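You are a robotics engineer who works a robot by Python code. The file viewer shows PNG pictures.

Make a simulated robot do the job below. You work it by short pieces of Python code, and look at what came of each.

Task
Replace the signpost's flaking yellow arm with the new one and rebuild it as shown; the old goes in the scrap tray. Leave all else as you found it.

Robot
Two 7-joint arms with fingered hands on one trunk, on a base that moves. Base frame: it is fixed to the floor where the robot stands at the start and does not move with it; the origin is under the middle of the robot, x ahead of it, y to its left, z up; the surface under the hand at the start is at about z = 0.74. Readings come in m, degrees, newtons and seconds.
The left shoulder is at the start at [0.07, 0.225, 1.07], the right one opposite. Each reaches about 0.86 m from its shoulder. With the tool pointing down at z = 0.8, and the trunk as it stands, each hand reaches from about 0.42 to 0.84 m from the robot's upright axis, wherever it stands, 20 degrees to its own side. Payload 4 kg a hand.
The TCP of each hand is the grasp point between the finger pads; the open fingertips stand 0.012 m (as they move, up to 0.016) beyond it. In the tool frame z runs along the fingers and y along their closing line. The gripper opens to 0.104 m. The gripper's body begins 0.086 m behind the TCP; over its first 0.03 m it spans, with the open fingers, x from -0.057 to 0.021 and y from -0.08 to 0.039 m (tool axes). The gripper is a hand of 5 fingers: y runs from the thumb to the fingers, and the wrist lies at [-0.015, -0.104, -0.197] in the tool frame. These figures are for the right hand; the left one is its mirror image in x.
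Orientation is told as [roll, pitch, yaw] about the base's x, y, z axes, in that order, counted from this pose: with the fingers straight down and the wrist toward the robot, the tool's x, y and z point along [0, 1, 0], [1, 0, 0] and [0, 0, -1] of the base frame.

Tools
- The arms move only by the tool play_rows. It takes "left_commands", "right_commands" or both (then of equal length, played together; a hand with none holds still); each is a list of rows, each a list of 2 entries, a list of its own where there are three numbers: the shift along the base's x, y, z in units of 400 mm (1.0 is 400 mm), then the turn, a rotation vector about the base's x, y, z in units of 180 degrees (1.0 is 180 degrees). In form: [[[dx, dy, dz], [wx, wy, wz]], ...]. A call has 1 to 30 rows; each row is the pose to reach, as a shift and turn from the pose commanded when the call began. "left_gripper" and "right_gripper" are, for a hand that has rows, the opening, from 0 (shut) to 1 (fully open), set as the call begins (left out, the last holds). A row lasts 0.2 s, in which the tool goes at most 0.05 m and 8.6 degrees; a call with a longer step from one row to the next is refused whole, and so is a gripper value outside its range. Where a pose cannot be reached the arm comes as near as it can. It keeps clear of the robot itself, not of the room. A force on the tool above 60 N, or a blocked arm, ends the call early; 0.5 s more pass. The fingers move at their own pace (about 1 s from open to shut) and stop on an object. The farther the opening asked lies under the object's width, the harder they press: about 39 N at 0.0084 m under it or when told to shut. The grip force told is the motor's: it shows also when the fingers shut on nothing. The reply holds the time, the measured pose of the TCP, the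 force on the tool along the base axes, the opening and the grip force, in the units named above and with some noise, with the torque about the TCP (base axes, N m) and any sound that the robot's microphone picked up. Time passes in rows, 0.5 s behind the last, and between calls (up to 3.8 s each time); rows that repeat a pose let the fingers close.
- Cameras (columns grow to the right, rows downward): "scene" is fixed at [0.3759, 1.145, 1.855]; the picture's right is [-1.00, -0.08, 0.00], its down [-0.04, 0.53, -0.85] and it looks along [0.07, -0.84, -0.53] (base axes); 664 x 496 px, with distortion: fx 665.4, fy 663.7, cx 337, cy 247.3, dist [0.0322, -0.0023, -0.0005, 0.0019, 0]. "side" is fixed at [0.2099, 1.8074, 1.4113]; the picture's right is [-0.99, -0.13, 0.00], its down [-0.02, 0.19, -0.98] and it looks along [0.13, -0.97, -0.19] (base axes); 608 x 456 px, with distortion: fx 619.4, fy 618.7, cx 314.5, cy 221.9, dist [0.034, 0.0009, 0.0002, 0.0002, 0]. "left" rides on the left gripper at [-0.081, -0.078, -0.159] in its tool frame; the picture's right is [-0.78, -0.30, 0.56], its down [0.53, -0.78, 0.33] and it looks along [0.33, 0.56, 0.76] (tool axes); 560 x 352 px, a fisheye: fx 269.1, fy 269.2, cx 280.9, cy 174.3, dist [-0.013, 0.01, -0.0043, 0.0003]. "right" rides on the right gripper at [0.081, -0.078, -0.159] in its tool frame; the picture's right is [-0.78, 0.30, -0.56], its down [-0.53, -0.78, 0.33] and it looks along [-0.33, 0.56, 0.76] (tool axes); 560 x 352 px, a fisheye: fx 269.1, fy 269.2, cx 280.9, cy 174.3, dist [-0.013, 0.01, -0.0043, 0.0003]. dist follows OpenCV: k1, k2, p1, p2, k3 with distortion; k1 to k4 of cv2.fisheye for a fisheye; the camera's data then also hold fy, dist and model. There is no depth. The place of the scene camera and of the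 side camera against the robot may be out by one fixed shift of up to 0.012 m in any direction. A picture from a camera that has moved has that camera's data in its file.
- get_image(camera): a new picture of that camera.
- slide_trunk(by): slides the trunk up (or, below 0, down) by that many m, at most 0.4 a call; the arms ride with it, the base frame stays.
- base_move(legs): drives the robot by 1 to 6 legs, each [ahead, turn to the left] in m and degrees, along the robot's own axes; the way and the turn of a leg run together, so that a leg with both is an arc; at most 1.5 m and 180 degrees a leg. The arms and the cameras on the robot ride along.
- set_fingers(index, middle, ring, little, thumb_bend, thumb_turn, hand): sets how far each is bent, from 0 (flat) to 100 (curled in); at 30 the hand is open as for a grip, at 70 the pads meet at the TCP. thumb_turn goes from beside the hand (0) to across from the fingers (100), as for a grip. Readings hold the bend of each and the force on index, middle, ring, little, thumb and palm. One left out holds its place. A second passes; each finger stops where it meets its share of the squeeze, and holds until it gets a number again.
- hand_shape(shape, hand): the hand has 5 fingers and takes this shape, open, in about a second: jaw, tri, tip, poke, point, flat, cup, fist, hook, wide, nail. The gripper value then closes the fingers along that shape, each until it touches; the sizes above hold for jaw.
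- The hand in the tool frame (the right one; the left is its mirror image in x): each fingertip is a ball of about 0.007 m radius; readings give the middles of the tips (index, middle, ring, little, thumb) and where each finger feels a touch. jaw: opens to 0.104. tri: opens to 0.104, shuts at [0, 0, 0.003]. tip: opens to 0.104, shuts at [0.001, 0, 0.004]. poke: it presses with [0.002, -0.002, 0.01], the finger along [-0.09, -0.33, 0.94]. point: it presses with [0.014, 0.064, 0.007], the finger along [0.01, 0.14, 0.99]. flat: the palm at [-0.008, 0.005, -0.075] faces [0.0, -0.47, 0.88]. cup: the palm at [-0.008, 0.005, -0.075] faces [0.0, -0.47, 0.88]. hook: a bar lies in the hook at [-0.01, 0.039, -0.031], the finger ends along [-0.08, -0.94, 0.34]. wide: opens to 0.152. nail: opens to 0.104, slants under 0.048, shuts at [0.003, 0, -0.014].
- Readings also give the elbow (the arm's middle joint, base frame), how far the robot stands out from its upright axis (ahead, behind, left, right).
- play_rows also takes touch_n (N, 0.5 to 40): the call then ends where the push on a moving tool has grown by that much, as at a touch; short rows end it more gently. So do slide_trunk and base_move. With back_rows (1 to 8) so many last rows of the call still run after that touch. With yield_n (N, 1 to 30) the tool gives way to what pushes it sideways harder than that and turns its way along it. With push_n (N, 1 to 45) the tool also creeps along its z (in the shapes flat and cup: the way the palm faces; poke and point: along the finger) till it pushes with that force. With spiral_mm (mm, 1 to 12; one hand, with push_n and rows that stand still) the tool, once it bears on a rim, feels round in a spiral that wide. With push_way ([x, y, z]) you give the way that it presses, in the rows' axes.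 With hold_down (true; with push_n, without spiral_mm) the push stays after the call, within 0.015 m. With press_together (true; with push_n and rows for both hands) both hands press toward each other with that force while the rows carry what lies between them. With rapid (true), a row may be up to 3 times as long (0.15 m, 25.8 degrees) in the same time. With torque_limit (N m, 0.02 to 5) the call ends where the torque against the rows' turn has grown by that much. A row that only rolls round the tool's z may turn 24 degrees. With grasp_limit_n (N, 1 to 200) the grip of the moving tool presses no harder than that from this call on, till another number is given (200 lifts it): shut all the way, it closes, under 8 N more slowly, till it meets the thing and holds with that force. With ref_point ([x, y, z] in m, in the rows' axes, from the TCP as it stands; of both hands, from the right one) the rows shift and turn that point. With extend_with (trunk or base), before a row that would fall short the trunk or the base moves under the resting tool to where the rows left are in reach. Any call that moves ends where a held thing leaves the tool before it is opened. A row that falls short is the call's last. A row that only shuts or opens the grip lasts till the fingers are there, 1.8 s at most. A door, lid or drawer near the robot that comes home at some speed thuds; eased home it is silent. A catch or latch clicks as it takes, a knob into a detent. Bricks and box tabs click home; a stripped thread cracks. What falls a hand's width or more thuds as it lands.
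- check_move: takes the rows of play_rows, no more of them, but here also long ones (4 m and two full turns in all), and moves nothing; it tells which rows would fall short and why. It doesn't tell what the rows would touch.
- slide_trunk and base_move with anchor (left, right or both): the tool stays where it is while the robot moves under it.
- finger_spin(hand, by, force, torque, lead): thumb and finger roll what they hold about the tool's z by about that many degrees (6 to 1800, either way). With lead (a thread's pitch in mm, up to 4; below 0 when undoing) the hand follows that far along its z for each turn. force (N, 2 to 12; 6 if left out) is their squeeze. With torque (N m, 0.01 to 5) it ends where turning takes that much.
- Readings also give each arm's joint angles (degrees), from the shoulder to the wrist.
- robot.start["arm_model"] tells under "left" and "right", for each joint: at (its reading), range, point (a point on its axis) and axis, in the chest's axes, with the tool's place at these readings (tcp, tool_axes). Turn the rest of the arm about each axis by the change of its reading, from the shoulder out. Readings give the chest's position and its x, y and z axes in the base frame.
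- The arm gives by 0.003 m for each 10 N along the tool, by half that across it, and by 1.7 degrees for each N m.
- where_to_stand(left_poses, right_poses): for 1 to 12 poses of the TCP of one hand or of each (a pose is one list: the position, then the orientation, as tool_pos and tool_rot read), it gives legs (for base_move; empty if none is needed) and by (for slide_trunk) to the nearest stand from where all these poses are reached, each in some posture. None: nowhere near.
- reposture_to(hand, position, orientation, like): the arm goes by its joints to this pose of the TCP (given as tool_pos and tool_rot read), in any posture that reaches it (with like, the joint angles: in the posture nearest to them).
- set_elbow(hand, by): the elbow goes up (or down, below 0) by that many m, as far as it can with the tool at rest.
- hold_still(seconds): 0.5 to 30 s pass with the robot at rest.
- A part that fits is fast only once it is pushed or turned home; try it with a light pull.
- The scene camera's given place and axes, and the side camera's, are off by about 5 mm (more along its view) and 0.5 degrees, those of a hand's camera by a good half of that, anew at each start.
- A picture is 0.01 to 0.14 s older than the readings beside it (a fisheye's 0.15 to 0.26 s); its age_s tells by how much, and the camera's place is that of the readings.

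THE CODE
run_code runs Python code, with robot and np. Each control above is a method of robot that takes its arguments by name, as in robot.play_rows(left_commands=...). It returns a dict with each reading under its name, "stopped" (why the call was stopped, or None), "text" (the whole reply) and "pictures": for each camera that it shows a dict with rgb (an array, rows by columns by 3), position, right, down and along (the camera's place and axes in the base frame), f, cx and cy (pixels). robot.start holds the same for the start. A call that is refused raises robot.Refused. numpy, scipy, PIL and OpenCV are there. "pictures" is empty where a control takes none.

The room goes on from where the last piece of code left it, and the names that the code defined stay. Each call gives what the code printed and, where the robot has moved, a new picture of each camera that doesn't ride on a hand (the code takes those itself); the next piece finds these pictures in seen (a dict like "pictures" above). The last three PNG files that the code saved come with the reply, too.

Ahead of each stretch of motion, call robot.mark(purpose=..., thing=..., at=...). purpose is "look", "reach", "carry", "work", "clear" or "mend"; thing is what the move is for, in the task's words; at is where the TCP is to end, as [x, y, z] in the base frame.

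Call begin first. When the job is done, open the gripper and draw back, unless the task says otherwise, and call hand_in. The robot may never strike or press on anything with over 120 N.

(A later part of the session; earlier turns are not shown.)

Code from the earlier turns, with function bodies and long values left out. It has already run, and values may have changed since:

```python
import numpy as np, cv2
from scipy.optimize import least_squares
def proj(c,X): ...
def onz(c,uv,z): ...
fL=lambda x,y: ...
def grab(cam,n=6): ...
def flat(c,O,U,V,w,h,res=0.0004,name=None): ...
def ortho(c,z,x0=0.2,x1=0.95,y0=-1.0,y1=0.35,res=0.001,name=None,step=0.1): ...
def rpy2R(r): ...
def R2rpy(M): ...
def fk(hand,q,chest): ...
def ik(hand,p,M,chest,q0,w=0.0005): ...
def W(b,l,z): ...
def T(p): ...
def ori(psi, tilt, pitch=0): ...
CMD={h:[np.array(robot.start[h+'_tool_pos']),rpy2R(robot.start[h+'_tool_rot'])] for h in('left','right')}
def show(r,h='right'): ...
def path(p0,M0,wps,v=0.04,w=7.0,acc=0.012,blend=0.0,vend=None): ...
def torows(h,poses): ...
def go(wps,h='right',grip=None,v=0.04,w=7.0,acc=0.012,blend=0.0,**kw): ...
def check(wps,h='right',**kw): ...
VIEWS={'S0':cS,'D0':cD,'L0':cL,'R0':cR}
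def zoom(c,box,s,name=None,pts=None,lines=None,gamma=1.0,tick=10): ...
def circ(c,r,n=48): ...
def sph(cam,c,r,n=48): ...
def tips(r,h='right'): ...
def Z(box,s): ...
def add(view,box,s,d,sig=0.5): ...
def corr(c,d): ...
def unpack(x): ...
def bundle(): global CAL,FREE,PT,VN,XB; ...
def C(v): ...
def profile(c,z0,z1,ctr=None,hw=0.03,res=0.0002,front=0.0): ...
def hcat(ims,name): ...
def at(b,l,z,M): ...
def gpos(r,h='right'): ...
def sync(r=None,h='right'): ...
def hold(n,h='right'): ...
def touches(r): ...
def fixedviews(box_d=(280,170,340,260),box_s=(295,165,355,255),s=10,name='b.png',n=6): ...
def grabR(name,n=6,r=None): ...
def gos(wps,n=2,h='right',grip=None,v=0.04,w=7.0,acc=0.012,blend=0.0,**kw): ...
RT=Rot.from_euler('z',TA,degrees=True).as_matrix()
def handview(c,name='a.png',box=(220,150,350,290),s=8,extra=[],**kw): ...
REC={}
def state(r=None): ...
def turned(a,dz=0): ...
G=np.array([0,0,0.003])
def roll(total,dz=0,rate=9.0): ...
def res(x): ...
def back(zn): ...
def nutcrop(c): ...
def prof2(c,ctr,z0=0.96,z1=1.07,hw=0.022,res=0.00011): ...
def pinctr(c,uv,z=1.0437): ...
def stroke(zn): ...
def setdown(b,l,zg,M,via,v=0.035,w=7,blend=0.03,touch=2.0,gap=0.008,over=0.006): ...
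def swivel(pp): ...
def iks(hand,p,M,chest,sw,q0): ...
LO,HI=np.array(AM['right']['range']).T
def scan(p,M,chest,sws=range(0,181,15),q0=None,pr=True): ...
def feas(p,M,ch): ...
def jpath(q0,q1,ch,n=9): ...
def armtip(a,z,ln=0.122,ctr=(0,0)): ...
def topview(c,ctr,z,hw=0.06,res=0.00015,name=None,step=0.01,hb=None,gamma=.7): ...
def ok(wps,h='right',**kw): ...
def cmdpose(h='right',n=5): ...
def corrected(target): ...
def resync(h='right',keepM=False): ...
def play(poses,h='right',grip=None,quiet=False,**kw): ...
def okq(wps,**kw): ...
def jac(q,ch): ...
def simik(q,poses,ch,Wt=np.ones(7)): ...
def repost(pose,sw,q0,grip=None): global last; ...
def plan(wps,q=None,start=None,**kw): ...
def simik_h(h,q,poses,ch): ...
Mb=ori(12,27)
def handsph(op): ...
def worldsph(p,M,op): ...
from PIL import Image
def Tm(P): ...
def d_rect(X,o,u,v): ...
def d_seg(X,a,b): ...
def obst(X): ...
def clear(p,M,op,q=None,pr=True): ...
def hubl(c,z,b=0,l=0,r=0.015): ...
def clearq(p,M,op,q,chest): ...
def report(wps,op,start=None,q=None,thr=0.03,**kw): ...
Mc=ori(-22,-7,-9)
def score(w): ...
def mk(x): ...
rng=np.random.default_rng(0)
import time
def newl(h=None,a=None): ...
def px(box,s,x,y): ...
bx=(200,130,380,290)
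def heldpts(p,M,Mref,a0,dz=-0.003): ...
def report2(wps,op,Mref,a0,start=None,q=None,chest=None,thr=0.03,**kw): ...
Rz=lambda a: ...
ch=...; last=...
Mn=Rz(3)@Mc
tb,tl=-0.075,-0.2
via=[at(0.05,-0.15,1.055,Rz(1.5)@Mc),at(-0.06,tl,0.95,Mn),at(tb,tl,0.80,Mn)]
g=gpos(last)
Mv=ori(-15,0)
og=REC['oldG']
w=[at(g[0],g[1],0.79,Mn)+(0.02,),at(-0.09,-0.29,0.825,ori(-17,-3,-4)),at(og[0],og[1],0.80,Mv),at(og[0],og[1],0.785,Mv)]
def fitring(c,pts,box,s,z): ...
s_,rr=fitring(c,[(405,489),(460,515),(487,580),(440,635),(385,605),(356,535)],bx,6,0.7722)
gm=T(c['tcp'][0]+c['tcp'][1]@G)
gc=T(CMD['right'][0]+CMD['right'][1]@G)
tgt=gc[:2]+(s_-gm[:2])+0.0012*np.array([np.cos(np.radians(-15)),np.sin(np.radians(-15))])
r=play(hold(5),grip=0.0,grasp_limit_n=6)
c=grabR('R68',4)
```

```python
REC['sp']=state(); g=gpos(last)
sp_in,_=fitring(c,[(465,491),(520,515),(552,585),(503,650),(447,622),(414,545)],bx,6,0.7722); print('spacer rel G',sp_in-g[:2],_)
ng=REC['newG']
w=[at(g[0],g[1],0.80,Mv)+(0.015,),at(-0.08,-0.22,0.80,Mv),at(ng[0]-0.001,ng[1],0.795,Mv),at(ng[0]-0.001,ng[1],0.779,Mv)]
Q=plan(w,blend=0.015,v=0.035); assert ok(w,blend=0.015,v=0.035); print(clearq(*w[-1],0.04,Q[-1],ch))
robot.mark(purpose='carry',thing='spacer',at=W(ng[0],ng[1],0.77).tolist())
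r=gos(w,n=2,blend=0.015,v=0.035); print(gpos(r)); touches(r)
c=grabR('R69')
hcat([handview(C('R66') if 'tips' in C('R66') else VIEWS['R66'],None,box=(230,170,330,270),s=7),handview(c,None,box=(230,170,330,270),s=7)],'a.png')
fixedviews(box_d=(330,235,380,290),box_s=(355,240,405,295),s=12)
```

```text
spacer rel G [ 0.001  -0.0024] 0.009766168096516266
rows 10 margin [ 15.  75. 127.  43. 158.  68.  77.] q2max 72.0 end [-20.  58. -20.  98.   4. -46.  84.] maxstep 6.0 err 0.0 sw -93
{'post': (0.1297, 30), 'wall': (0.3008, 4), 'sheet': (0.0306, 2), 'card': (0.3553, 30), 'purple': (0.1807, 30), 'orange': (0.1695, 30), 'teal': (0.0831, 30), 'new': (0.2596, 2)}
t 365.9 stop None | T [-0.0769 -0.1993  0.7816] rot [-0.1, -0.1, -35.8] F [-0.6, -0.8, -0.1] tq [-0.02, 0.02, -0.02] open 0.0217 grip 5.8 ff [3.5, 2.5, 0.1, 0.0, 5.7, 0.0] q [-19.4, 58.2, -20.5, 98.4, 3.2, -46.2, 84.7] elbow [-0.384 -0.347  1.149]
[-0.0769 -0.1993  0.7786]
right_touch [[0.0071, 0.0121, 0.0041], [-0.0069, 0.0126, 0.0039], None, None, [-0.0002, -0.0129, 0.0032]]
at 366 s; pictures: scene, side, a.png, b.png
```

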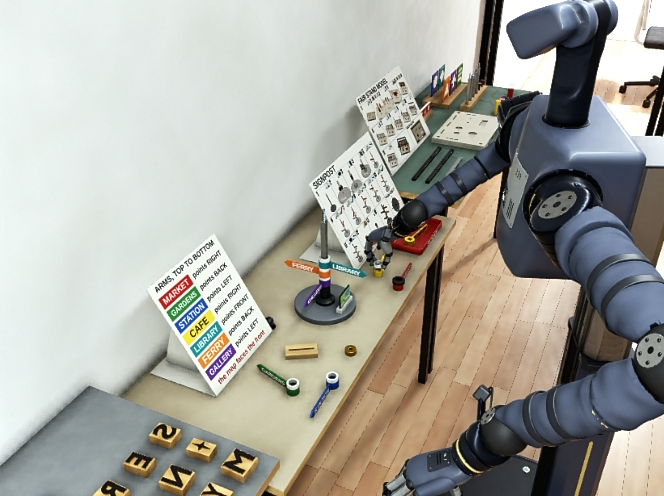

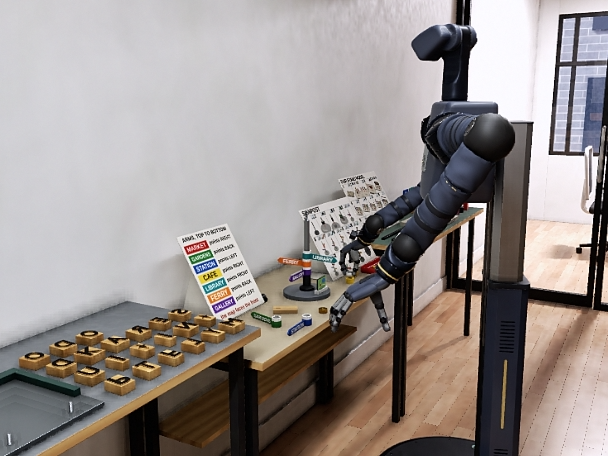

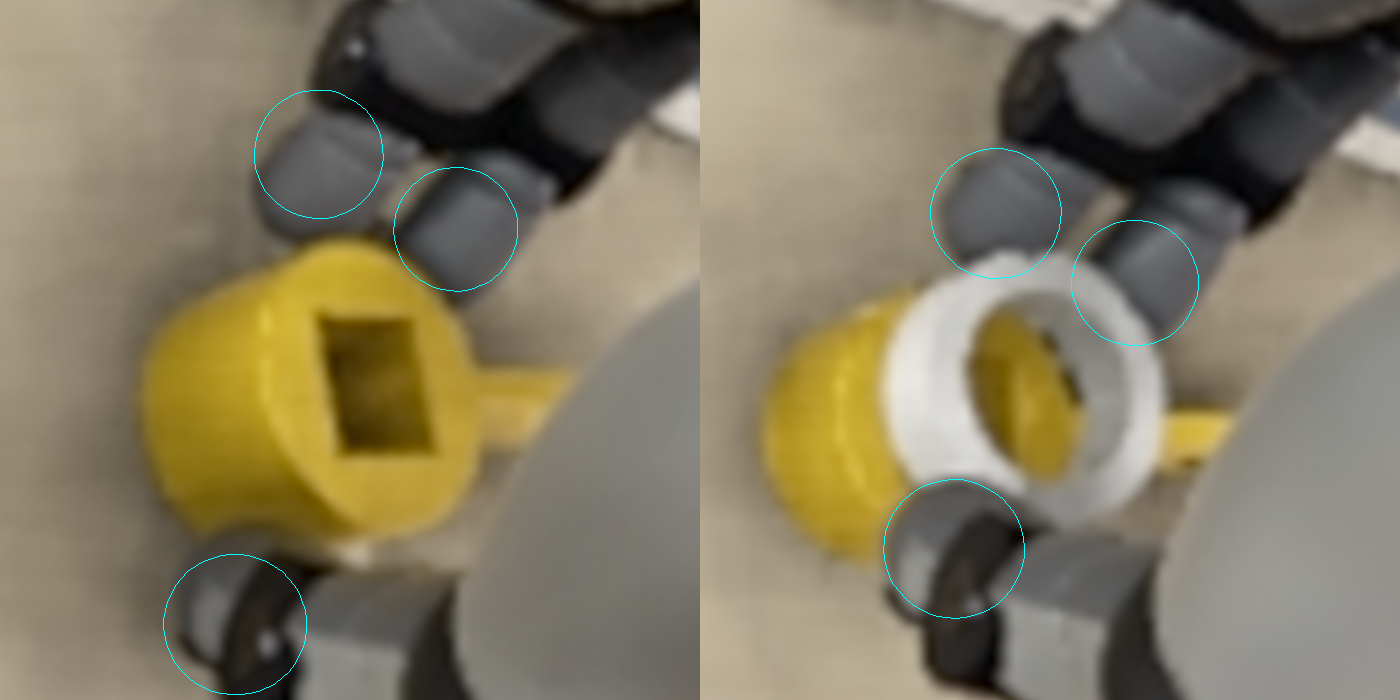

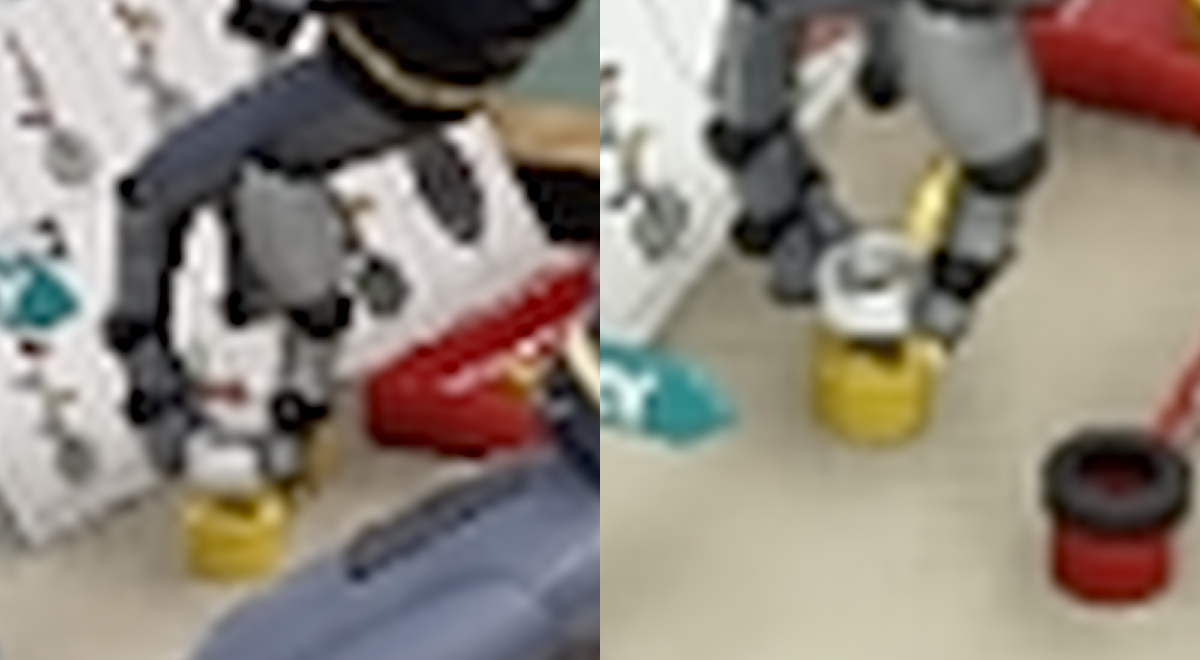

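```python
b2=(230,170,330,270)
c66=VIEWS['R66']; hq=np.mean([T(onz(C('R66'),px(b2,7,*u),0.7605)) for u in [(317,316),(413,319),(438,454),(340,453)]],0); print('hub from R66',hq)
sp_,rr=fitring(c,[(325,290),(385,315),(429,400),(410,458),(360,483),(305,450),(267,360)],b2,7,0.7799); print(sp_,rr)
def fitfixed(c,pts,box,s,z,r,x0):
    P=np.array([T(onz(c,px(box,s,*u),z))[:2] for u in pts]); return least_squares(lambda x:np.linalg.norm(P-x,axis=1)-r,x0).x
hb=fitfixed(c,[(63,425),(75,370),(110,330),(75,485),(110,535),(160,560)],b2,7,0.7405,0.015,hq[:2]); print('hub bottom',hb)
handview(c,'a.png',box=b2,s=9,extra=[circ(W(*hb,0.7405),.015),circ(W(*hb,0.7605),.015),circ(W(*sp_,0.7799),.015),circ(W(*sp_,0.7714),.015),circ(W(*sp_,0.7799),.0095)])
```

```text
hub from R66 [-0.0747 -0.2016  0.7605]
[-0.0763 -0.2011] 0.009980455604155421
hub bottom [-0.0756 -0.2013]
at 366 s; pictures: a.png
```

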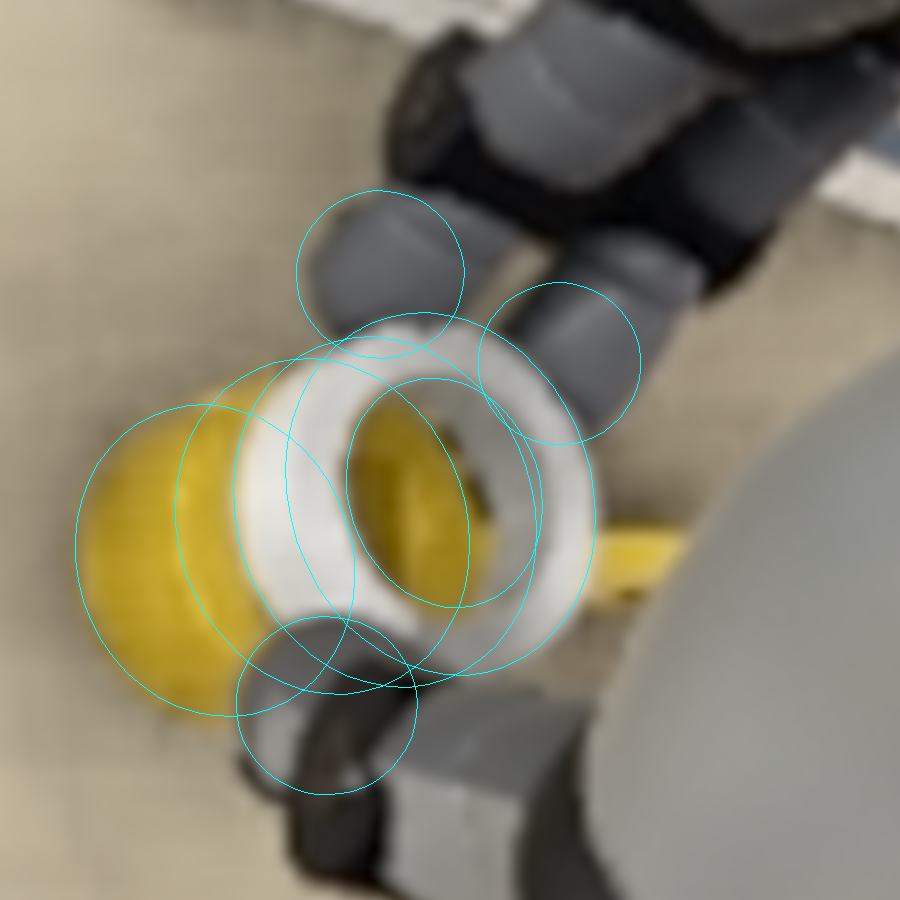

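```python
p0,M0=CMD['right']; d=RT@np.array([0.0008,-0.001,0])
r=go([(p0+d+[0,0,-0.005],M0),(p0+d+[0,0,-0.0125],M0)],v=0.003,acc=0.003,touch_n=1.5); touches(r); print(gpos(r))
c=grabR('R70',4)
handview(c,'a.png',box=b2,s=9)
```

```text
t 367.2 stop None | T [-0.076  -0.1997  0.7694] rot [-0.1, -0.1, -35.8] F [0.0, 0.1, 0.0] tq [0.01, 0.0, 0.02] open 0.0213 grip 5.5 ff [3.3, 2.6, 0.0, 0.1, 5.6, 0.0] q [-18.1, 56.4, -21.3, 95.6, 2.3, -44.7, 83.9] elbow [-0.385 -0.342  1.14 ]
right_touch [[0.0075, 0.011, 0.0044], [-0.0068, 0.0135, 0.0042], None, None, [-0.0019, -0.0145, 0.0033]]
[-0.0759 -0.1997  0.7664]
at 367 s; pictures: scene, side, a.png
```

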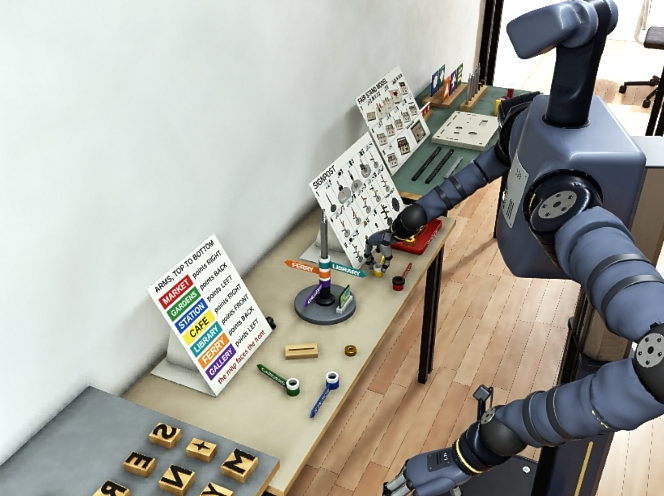

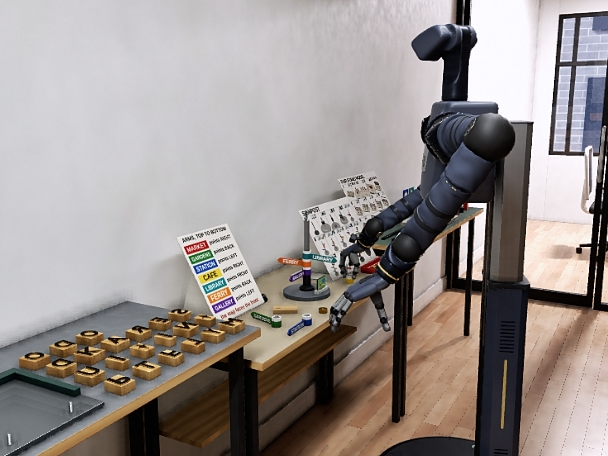

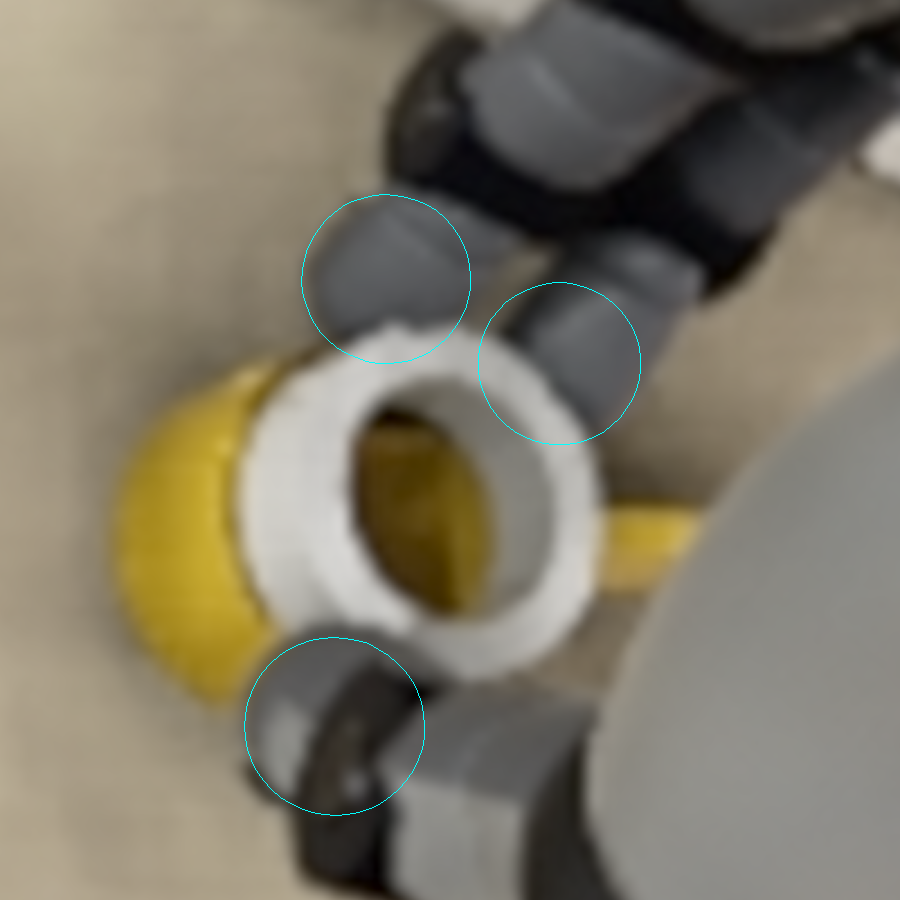

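```python
p0,M0=CMD['right']
r=go([(p0+[0,0,-0.0025],M0)],v=0.001,acc=0.002,touch_n=1.2); print(gpos(r))
robot.mark(purpose='reach',thing='new yellow arm',at=W(-0.075,-0.2,0.756).tolist())
r=play(hold(2),grip=0.45)
c=grabR('R71',4)
VIEWS['Sn']=grab('scene',8); cs=C('Sn')
hn=np.array([-0.0752,-0.2015])
Mp=ori(19,27)
w=[at(hn[0],hn[1],0.772,ori(-5,7)),at(hn[0],hn[1],0.772,Mp)]
Q=plan(w+[at(hn[0],hn[1],0.7537,Mp)],blend=0.01); print(clearq(*at(hn[0],hn[1],0.7537,Mp),0.046,Q[-1],ch))
r=gos(w,n=2,blend=0.01); print(gpos(r))
c2=grabR('R72')
hcat([handview(c,None,box=b2,s=7),handview(c2,None,box=(220,150,420,350),s=3.5)],'a.png')
fixedviews(box_d=(330,235,380,290),box_s=(355,240,405,295),s=12)
```

```text
t 368.4 stop stopped in row 3 (right hand): the force on the tool changed by as much as was asked; the commanded pose now lies on the row's line, as far along as the tool got | T [-0.0754 -0.2005  0.7693] rot [-0.1, -0.2, -35.8] F [0.0, 0.3, 1.0] tq [0.02, 0.04, 0.0] open 0.0213 grip 6.1 ff [3.8, 2.3, 0.0, 0.0, 5.8, 0.1] q [-18.2, 56.3, -21.2, 95.4, 2.2, -44.5, 84.0] elbow [-0.389 -0.342  1.137]
[-0.0754 -0.2005  0.7663]
t 370.3 stop None | T [-0.0755 -0.2006  0.7691] rot [-0.1, -0.1, -35.8] F [0.0, -0.1, -0.3] tq [-0.04, 0.01, -0.02] open 0.0467 grip 0.2 ff [0.0, 0.1, 0.1, 0.0, 0.0, 0.0] q [-18.2, 56.2, -21.2, 95.3, 2.2, -44.5, 83.9] elbow [-0.389 -0.342  1.137]
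rows 10 margin [ 44.  74.  82.  49. 145.  73.  82.] q2max 73.0 end [ 10.  68. -65.  63.   9.  28.  89.] maxstep 14.0 err 0.0 sw -131
{'post': (0.1682, 2), 'wall': (0.2915, 11), 'sheet': (0.0092, 9), 'card': (0.3503, 2), 'purple': (0.1931, 2), 'orange': (0.1895, 2), 'teal': (0.1932, 4), 'new': (0.2493, 11)}
t 372.7 stop None | T [-0.0732 -0.2023  0.7749] rot [27.1, 0.2, -1.7] F [0.8, -0.3, -1.3] tq [-0.02, 0.02, 0.0] open 0.0467 grip 0.1 ff [0.0, 0.0, 0.0, 0.0, 0.0, 0.1] q [11.0, 71.0, -67.0, 67.5, 10.8, 26.5, 89.3] elbow [-0.305 -0.35   1.204]
[-0.0737 -0.201   0.7722]
at 373 s; pictures: scene, side, a.png, b.png
```

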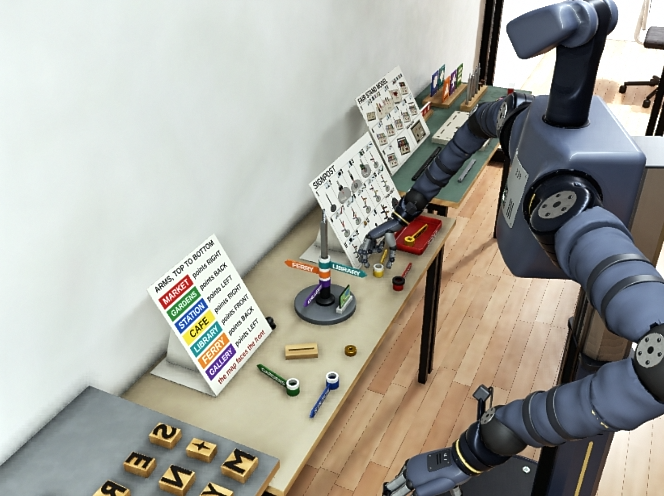

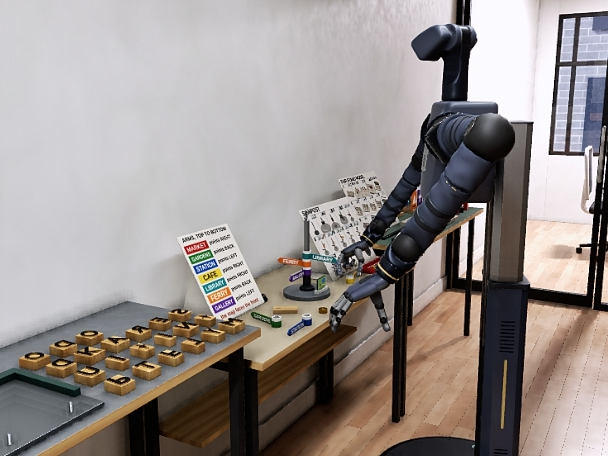

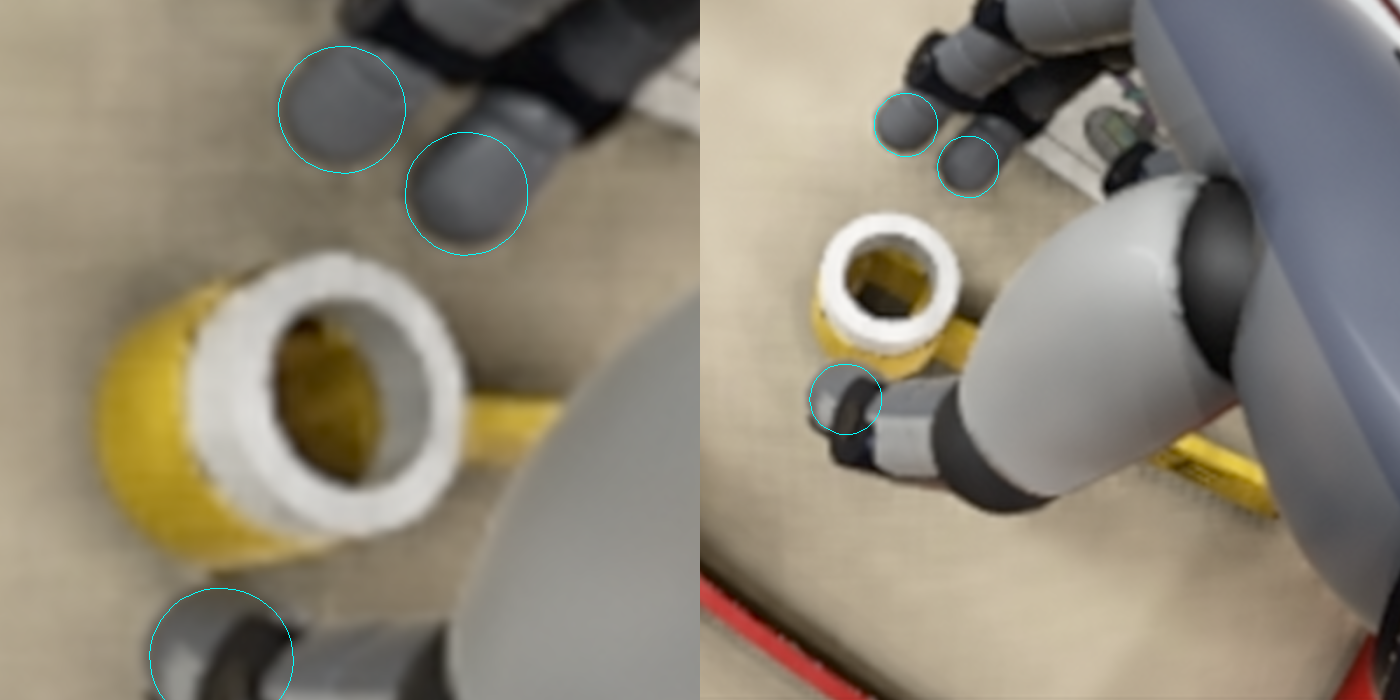

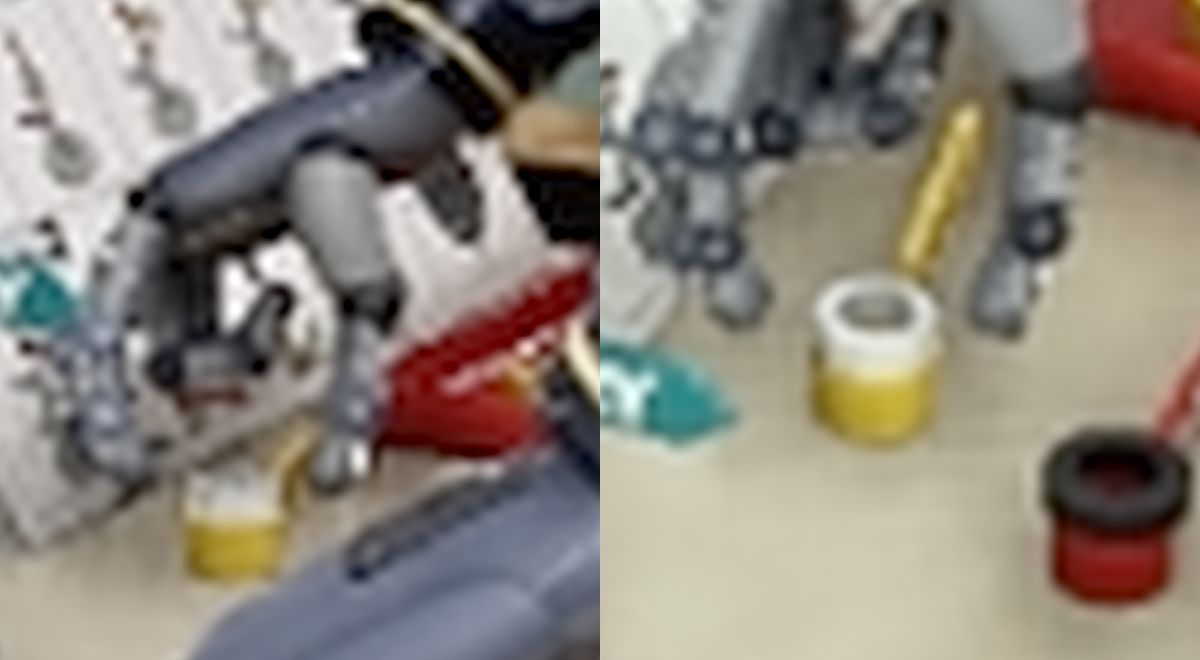

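```python
b3=(220,150,420,350)
hq,rr=fitring(c2,[(189,231),(222,246),(233,277),(215,311),(187,320),(153,305),(145,275),(158,243)],b3,3.5,0.769); print(hq,rr)
P=[T(onz(c2,px(b3,3.5,*u),0.7595)) for u in [(268,327),(505,447),(545,470)]]; print(P,[np.degrees(np.arctan2(*(p[:2]-hq)[::-1])).round(1) for p in P])
ims=[]
for nm,hh,a in (('R72',hq,-83),('R60',(0.2355,-0.1575),-86),('R61',(0.234,-0.1578),-86),('R67',(-0.1045,-0.3922),-100)):
    u=RT@np.array([np.cos(np.radians(a)),np.sin(np.radians(a)),0]); n=RT@np.array([np.sin(np.radians(a)),-np.cos(np.radians(a)),0])
    ims.append(flat(C(nm),W(hh[0],hh[1],0.77)+n*0.002,u,[0,0,-1],0.13,0.035,0.00015))
for nm in ('Dn',):
    for k in VIEWS:
        pass
Image.fromarray(np.concatenate(ims,0)).save('a.png')
st=at(hn[0],hn[1],0.7537,Mp); q0=simik(last['right_joint angles'],[st],ch)[-1]
w=[at(hn[0],hn[1],0.82,Mp),at(-0.04,-0.12,1.06,Mb),at(0,0,1.075,Mb)]
Q=plan(w,q=q0,start=st,blend=0.03,v=0.03); print(Q.round().astype(int))
Q=plan([at(0,0,0.912,Mb)],q=Q[-1],start=w[-1]);
print([k for k in VIEWS if not k.startswith('R')])
```

```text
[-0.0757 -0.2002] 0.009792417699438744
[array([-0.0707, -0.2197,  0.7595]), array([-0.0611, -0.2795,  0.7595]), array([-0.0601, -0.2907,  0.7595])] [np.float64(-75.7), np.float64(-79.5), np.float64(-80.2)]
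rows 17 margin [ 31.  22.  80.  28. 151.  88.  24.] q2max 125.0 end [-35. 125.  -0. 115.   4.  -6. 148.] maxstep 10.0 err 0.0 sw -138
[[ 11  70 -67  66  11  27  89]
 [ 10  74 -66  72  12  25  89]
 [ 10  79 -66  78  13  23  90]
 [ 11  83 -66  84  13  20  92]
 [ 13  87 -65  90  12  17  96]
 [ 14  91 -65  95   8  14 102]
 [ 14  94 -62 100   2  12 111]
 [ 10  97 -56 104  -5  10 121]
 [  5 101 -49 107  -8   8 128]
 [  1 106 -44 111  -7   7 132]
 [ -1 110 -40 113  -6   6 136]
 [ -6 114 -34 115  -4   5 139]
 [-14 116 -24 116  -3   2 141]
 [-22 118 -15 116  -1  -1 144]
 [-29 122  -7 116   1  -4 146]
 [-34 124  -2 116   3  -5 147]
 [-35 125   0 115   4  -6 148]]
rows 7 margin [-21.  23. 108.  29. 148. 103.  23.] q2max 124.0 end [-87. 115.  39. 101. -16. -12. 149.] maxstep 13.0 err 0.0 sw -128
['S0', 'D0', 'L0', 'L1', 'S1', 'D1', 'L2', 'D3', 'S3', 'Dn', 'Sn', 'L8', 'S8', 'D8', 'S38', 'D38', 'L38']
at 373 s; pictures: a.png
```

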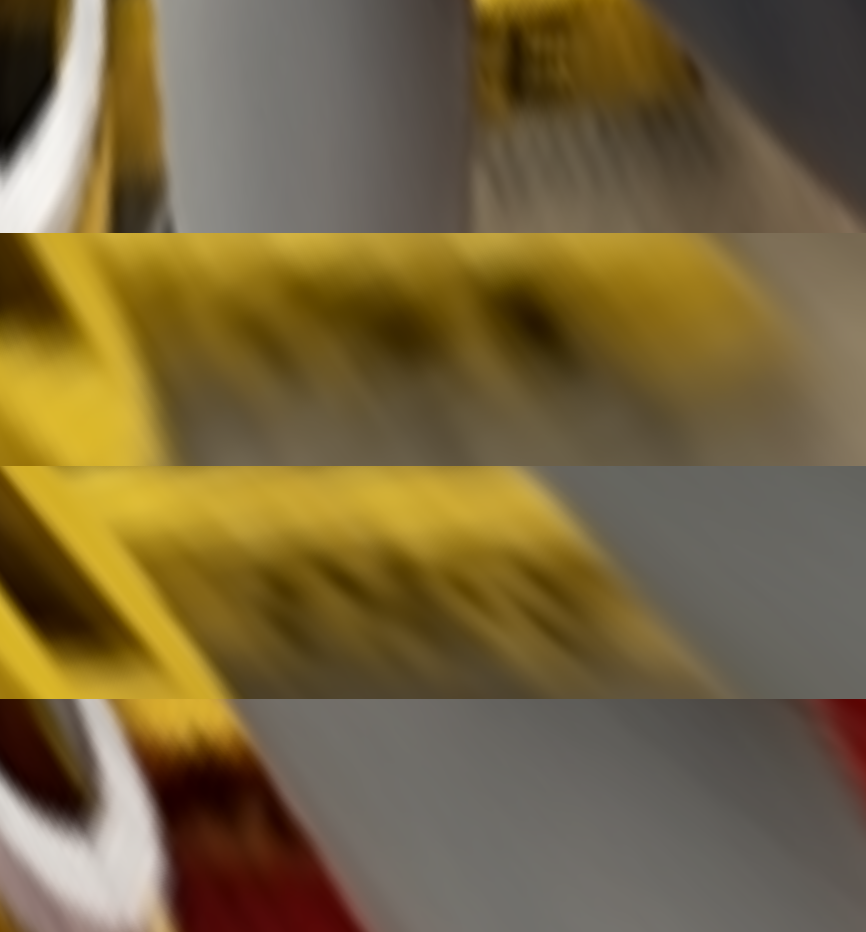

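```python
a=-86; hh=(0.2352,-0.1575)
u=RT@np.array([np.cos(np.radians(a)),np.sin(np.radians(a)),0]); n=RT@np.array([np.sin(np.radians(a)),-np.cos(np.radians(a)),0])
mid=W(*hh,0.75)+u*0.06; cand=[]
for k in VIEWS:
    if k in('Dn','Sn') or (k[0]=='R' and int(''.join(ch_ for ch_ in k.split('_')[0] if ch_.isdigit()))>59): continue
    cc=C(k); v=np.array(cc['position'])-mid; d=np.linalg.norm(v); uv=proj(cc,mid)[0]
    if not(5<uv[0]<cc['rgb'].shape[1]-5 and 5<uv[1]<cc['rgb'].shape[0]-5): continue
    im=flat(cc,W(*hh,0.77)+n*0.002,u,[0,0,-1],0.13,0.04,0.0003).astype(float)
    yel=((im[...,0]>im[...,2]*1.9)&(im[...,1]>im[...,2]*1.6)).mean()
    cand.append((yel*(v@n/d)*cc['f']/d,k,im))
cand.sort(key=lambda x:-x[0]); print([(round(x[0]),x[1]) for x in cand[:12]])
Image.fromarray(np.concatenate([np.concatenate([x[2] for x in cand[i:i+3]],1) for i in range(0,12,3)],0).astype('uint8')).save('a.png')
sc_=scan(*st,ch,sws=range(-135,-30,15),q0=q0)
for k,(q,e,m) in sc_.items():
    Q=simik(q,path(*st,w,blend=0.03,v=0.03),ch); print(k,q.round(),round(e,3),'elbow',T(fk('right',q,ch)[2][3]).round(3),'q2max',Q[:,1].max().round(),'end',Q[-1].round(),'marg',np.minimum(Q-LO,HI-Q).min().round())
```

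```text
[(192, 'R42'), (164, 'R3a'), (160, 'R3'), (156, 'R5'), (155, 'R4'), (141, 'R6'), (138, 'R8'), (135, 'R25'), (134, 'R7'), (130, 'R16'), (119, 'R2'), (100, 'L0')]
-135 [ 15.  69. -74.  63.  17.  28.  85.] 0.0 elbow [-0.298 -0.34   1.193] q2max 127.0 end [-35. 127.  -1. 115.  -8.  -6. 160.] marg 12.0
-120 [ -1.  65. -46.  63. -11.  28. 102.] 0.0 elbow [-0.331 -0.344  1.171] q2max 121.0 end [-35. 121.   2. 115.  35.  -7. 113.] marg 26.0
-105 [-11.  58. -25.  63. -37.  31. 117.] 0.0 elbow [-0.36  -0.339  1.145] q2max 97.0 end [ -94.   97.   80.  115. -111.   34.  240.] marg -68.0
-90 [-14.  51.  -9.  63. -58.  37. 127.] 0.0 elbow [-0.384 -0.325  1.117] q2max 98.0 end [ -75.   98.   59.  115. -111.   31.  242.] marg -70.0
-75 [-15.  44.   4.  63. -74.  44. 132.] 0.0 elbow [-0.402 -0.303  1.089] q2max 102.0 end [ -51.  102.   32.  115. -111.   26.  246.] marg -74.0
-60 [-13.  36.  16.  63. -88.  52. 134.] 0.0 elbow [-0.412 -0.275  1.064] q2max 66.0 end [   9.   62.   -6.  115. -116.   60.  224.] marg -52.0
-45 [ -10.   29.   27.   63. -100.   60.  133.] 0.0 elbow [-0.413 -0.242  1.042] q2max 45.0 end [   9.   44.    7.  115. -124.   78.  214.] marg -42.0
at 373 s; pictures: a.png
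```

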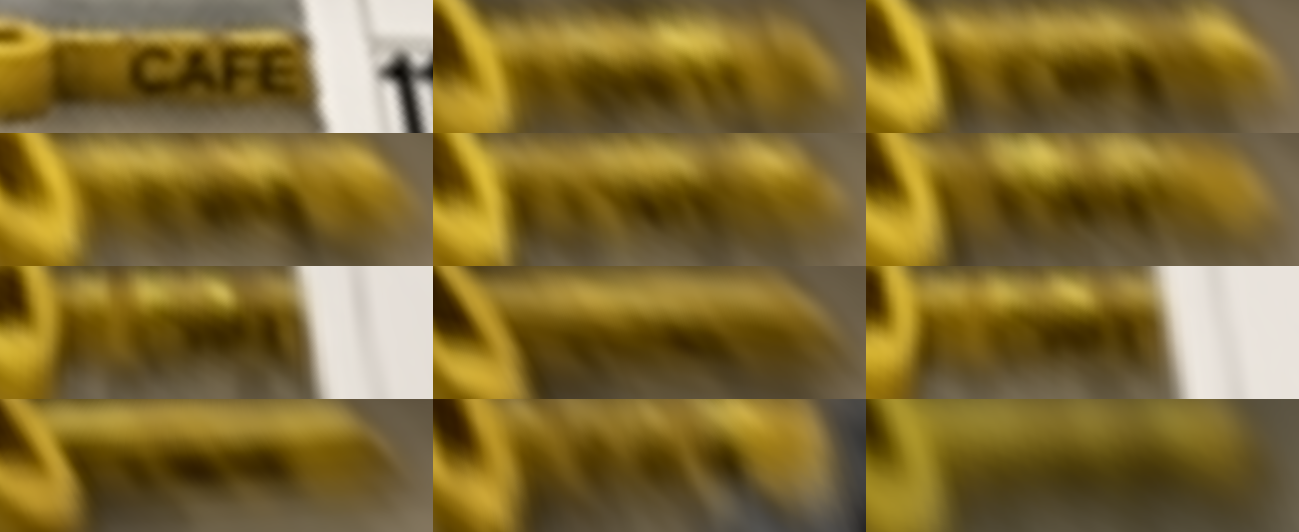

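```python
Mp=ori(21,27)
st=at(hn[0],hn[1],0.7537,Mp); q0=simik(last['right_joint angles'],[st],ch)[-1]; print(q0.round())
def trial(psi,b,l,z,dsw=None,pr=False):
    w1=[at(hn[0],hn[1],0.78,Mp),at(b,l,z,ori(psi,27))]
    ps=path(*st,w1,blend=0.015,v=0.03); Q1=simik(q0,ps,ch); q=Q1[-1]; sw=swivel(fk('right',q,ch)[2]); Qs=[q]
    if dsw is not None:
        for s in np.arange(sw,dsw,5): Qs.append(iks('right',*w1[-1],ch,s,Qs[-1])[0])
    w2=[at(-0.045,-0.09,1.06,ori(8,27)),at(0,0,1.075,Mb),at(0,0,0.912,Mb)]
    ps2=path(*w1[-1],w2,blend=0.02,v=0.03); Q2=simik(Qs[-1],ps2,ch); QQ=np.r_[Q1,Qs,Q2]
    cl=min(min(v[0] for k,v in clearq(*p,0.022,qq,ch).items() if k!='new') for p,qq in list(zip(ps,Q1))[3:])
    print(psi,b,l,z,'mid',q.round(),round(sw),'->',Qs[-1].round(),'end',Q2[-1].round(),'marg',np.minimum(QQ-LO,HI-QQ).min().round(),'q2max',QQ[:,1].max().round(),'clr',cl)
for psi in (0,-15,-30):
    for (b,l,z) in ((-0.075,-0.19,0.81),(-0.075,-0.17,0.86)):
        trial(psi,b,l,z); trial(psi,b,l,z,-65)
```

```text
[ 12.  68. -68.  62.   8.  29.  89.]
0 -0.075 -0.19 0.81 mid [-26.  72. -23.  89.  45.   3.  61.] -120 -> [-26.  72. -23.  89.  45.   3.  61.] end [-109.  109.   68.  101.   24.  -13.  100.] marg -43.0 q2max 109.0 clr 0.0443
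0 -0.075 -0.19 0.81 mid [-26.  72. -23.  89.  45.   3.  61.] -120 -> [ -28.   36.   20.   89. -105.   37.  173.] end [  -0.   47.   -9.  101. -126.   46.  209.] marg -49.0 q2max 76.0 clr 0.0443
0 -0.075 -0.17 0.86 mid [-43.  70.   1. 100.  56.  -7.  48.] -111 -> [-43.  70.   1. 100.  56.  -7.  48.] end [-106.  110.   64.  101.   20.  -13.  105.] marg -40.0 q2max 110.0 clr 0.0614
0 -0.075 -0.17 0.86 mid [-43.  70.   1. 100.  56.  -7.  48.] -111 -> [-32.  38.  22. 100.  67. -40.   7.] end [ -0.  47. -10. 101.  54. -46.  30.] marg 23.0 q2max 80.0 clr 0.0614
-15 -0.075 -0.19 0.81 mid [-36.  50.   5.  95.  35. -17.  58.] -90 -> [-36.  50.   5.  95.  35. -17.  58.] end [-105.  110.   63.  101.   20.  -13.  105.] marg -39.0 q2max 110.0 clr 0.0407
-15 -0.075 -0.19 0.81 mid [-36.  50.   5.  95.  35. -17.  58.] -90 -> [-32.  36.  16.  95.  49. -28.  29.] end [  3.  54. -19. 101.  55. -39.  36.] marg 23.0 q2max 74.0 clr 0.0407
-15 -0.075 -0.17 0.86 mid [-40.  48.  13. 106.  35. -27.  59.] -83 -> [-40.  48.  13. 106.  35. -27.  59.] end [-104.  110.   62.  101.   18.  -13.  107.] marg -38.0 q2max 110.0 clr 0.0514
-15 -0.075 -0.17 0.86 mid [-40.  48.  13. 106.  35. -27.  59.] -83 -> [-35.  37.  20. 106.  42. -35.  40.] end [  4.  56. -22. 101.  55. -38.  38.] marg 23.0 q2max 77.0 clr 0.0514
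-30 -0.075 -0.19 0.81 mid [-32.  31.  15. 101.  19. -32.  64.] -64 -> [-32.  31.  15. 101.  19. -32.  64.] end [-103.  110.   61.  101.   17.  -13.  109.] marg -37.0 q2max 110.0 clr 0.0391
-30 -0.075 -0.19 0.81 mid [-32.  31.  15. 101.  19. -32.  64.] -64 -> [-32.  31.  15. 101.  19. -32.  64.] end [-103.  110.   61.  101.   17.  -13.  109.] marg -37.0 q2max 110.0 clr 0.0391
-30 -0.075 -0.17 0.86 mid [-34.  32.  18. 111.  18. -41.  67.] -62 -> [-34.  32.  18. 111.  18. -41.  67.] end [-103.  110.   60.  101.   16.  -13.  109.] marg -37.0 q2max 110.0 clr 0.047
-30 -0.075 -0.17 0.86 mid [-34.  32.  18. 111.  18. -41.  67.] -62 -> [-34.  32.  18. 111.  18. -41.  67.] end [-103.  110.   60.  101.   16.  -13.  109.] marg -37.0 q2max 110.0 clr 0.047
at 373 s; pictures: none, as the robot has not moved
```

```python
def mkc(x): return [at(hn[0],hn[1],0.785,Mp),at(x[0],x[1],x[2],ori(x[3],27)),at(x[4],x[5],x[6],ori(x[7],27)),at(x[8],x[9],1.075,ori(x[10],27)),at(0,0,1.075,Mb)]
def sco(x,pr=False):
    w=mkc(x); ps=path(*st,w,blend=0.015,v=0.03,acc=0.05); Q=simik(q0,ps,ch)
    cl=1
    for p,qq in list(zip(ps,Q))[2:-3:2]:
        c=clearq(*p,0.022,qq,ch); c.pop('new'); D=obst(heldpts(*p,Mp,-80)); cl=min(cl,*[v[0] for v in c.values()],*[v.min()-0.013 for k,v in D.items() if k!='table'])
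    m=np.minimum(Q-LO,HI-Q).min()
    if pr: print(len(ps),cl,m,Q[:,1].max(),Q[-1].round(),swivel(fk('right',Q[-1],ch)[2]))
    return max(Q[:,1].max(),72)+max(0,12-m)*3+max(0,0.02-cl)*3000+(100 if Q[-1][5]>0 else 0)+len(ps)*0.7
x=np.array([-0.075,-0.17,0.83,-15, -0.02,-0.11,0.98,-15, 0.0,-0.04,0.]); sc=np.array([.02,.03,.02,6,.03,.03,.03,8,.03,.03,8])
best=sco(x,True); t0=time.time()
while time.time()-t0<70:
    y=x+sc*rng.normal(size=len(x))*(rng.random(len(x))<0.4)
    if y[2]<0.805: continue
    s=sco(y)
    if s<best: best,x=s,y
print(best,x.round(3)); sco(x,True)
```

```text
18 0.04389979458382011 23.664748276360257 76.0485651859987 [ 11.  68. -12. 115.  65. -55.  48.] -72.06797299273579
85.81102739349407 [ -0.048  -0.087   0.811  -5.193   0.009  -0.045   0.984 -15.638   0.051
  -0.04   -0.54 ]
17 0.026255164650369388 27.80223028458869 73.91102739349408 [ 15.  73. -19. 115.  67. -50.  50.] -78.39223723560029
at 373 s; pictures: none, as the robot has not moved
```

```python
hn=np.array([-0.0762,-0.2004])
r=go([at(hn[0],hn[1],0.7538,Mp)],v=0.007,acc=0.005,grip=0.40)
r=play(hold(4),grip=0.0,grasp_limit_n=15); touches(r); print(gpos(r),r['right_fingertips'])
c=grabR('R73',6)
bb=(220,150,420,350)
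hcat([handview(C('R56'),None,box=bb,s=3.5),handview(c,None,box=bb,s=3.5)],'a.png')
```

```text
t 374.0 stop None | T [-0.076  -0.2025  0.7563] rot [27.2, 0.2, 0.2] F [0.5, 0.9, 0.3] tq [-0.04, -0.03, 0.0] open 0.0425 grip 0.2 ff [0.0, 0.5, 0.0, 0.0, 0.0, 0.0] q [12.6, 67.3, -68.6, 61.6, 8.1, 29.9, 89.6] elbow [-0.304 -0.336  1.188]
t 375.9 stop None | T [-0.0755 -0.2029  0.7578] rot [27.2, 0.2, 0.2] F [-0.2, 0.8, 0.1] tq [-0.01, 0.0, -0.01] open 0.0221 grip 15.3 ff [7.8, 6.5, 0.0, 0.0, 14.1, 0.1] q [12.5, 67.4, -68.5, 61.8, 8.2, 29.8, 89.5] elbow [-0.301 -0.342  1.186]
right_touch [[0.0088, 0.0124, 0.0028], [-0.0081, 0.0131, 0.0043], None, None, [-0.001, -0.0156, 0.0016]]
[-0.076  -0.2016  0.7551] [[0.0092, 0.0158, 0.0033], [-0.0088, 0.0181, 0.0037], [-0.0248, -0.007, -0.0613], [-0.036, -0.0074, -0.067], [-0.0005, -0.0207, 0.0035]]
at 376 s; pictures: scene, side, a.png
```

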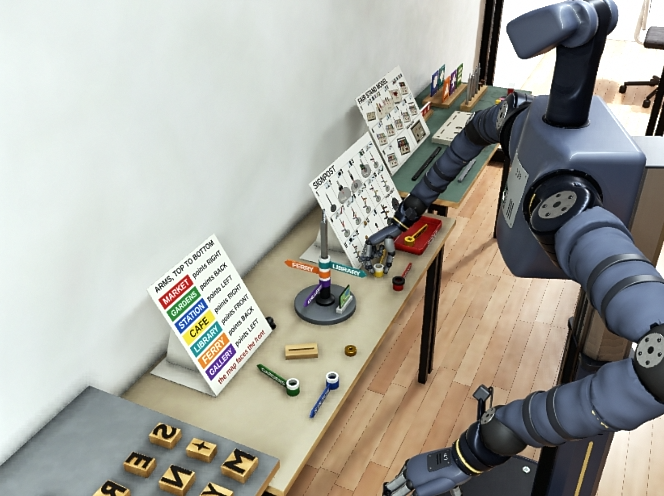

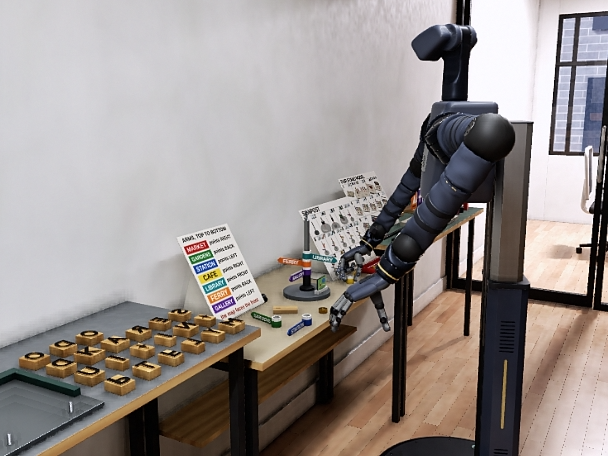

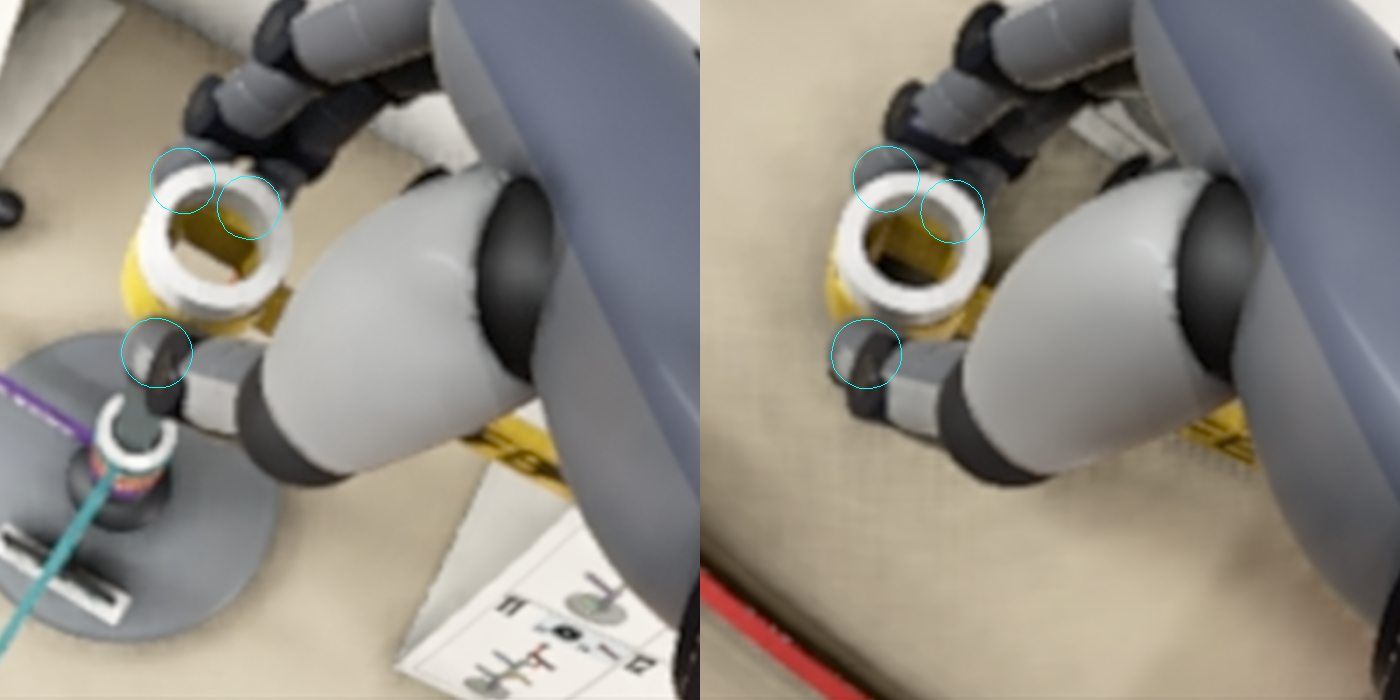

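```python
REC['new_grip']=state()
My=ori(9,27)
w=[at(hn[0],hn[1],0.785,Mp)+(0.015,),at(-0.075,-0.17,0.83,ori(-15,27)),at(-0.02,-0.11,0.98,ori(-15,27)),at(0,-0.04,1.075,ori(0,27)),at(0.0005,0,1.075,My),at(0.0005,0,1.063,My)]
ps=path(*CMD['right'],w,blend=0.015,v=0.03,acc=0.01); Q=simik(last['right_joint angles'],ps,ch); print(len(ps)); print(Q.round().astype(int)[::2])
assert ok(w,blend=0.015,v=0.03)
robot.mark(purpose='carry',thing='new yellow arm',at=at(0,0,0.9125,My)[0].tolist())
r=play(ps+[ps[-1]]*2); print(gpos(r)); touches(r)
c=grabR('R74',6)
hcat([handview(C('R56'),None,box=bb,s=3.5),handview(c,None,box=bb,s=3.5)],'a.png')
fixedviews(box_d=(285,180,335,240),box_s=(300,180,350,240),s=13)
```

```text
21
[[ 12  70 -68  65   9  28  89]
 [ 10  74 -66  72  13  24  89]
 [-10  76 -44  84  37  10  71]
 [-36  59  -1  96  41 -12  57]
 [-36  48  10 105  32 -27  61]
 [-35  51  13 112  33 -37  64]
 [-30  55  15 117  36 -45  68]
 [-25  62  13 120  42 -50  68]
 [-14  70   8 120  52 -52  65]
 [  6  70  -8 118  60 -54  56]
 [  9  67 -12 116  60 -54  52]]
t 380.8 stop None | T [ 0.0003 -0.0014  1.0669] rot [27.2, 0.0, -11.9] F [0.5, 0.6, -0.2] tq [0.01, 0.0, 0.04] open 0.0224 grip 15.2 ff [8.1, 6.5, 0.0, 0.1, 14.2, 0.0] q [8.7, 67.2, -11.4, 116.2, 60.6, -54.0, 51.9] elbow [-0.301 -0.344  1.2  ]
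[ 0.     -0.      1.0642]
right_touch [[0.0079, 0.0131, 0.0044], [-0.0081, 0.0131, 0.0038], None, None, [0.0001, -0.0153, 0.0026]]
at 381 s; pictures: scene, side, a.png, b.png
```

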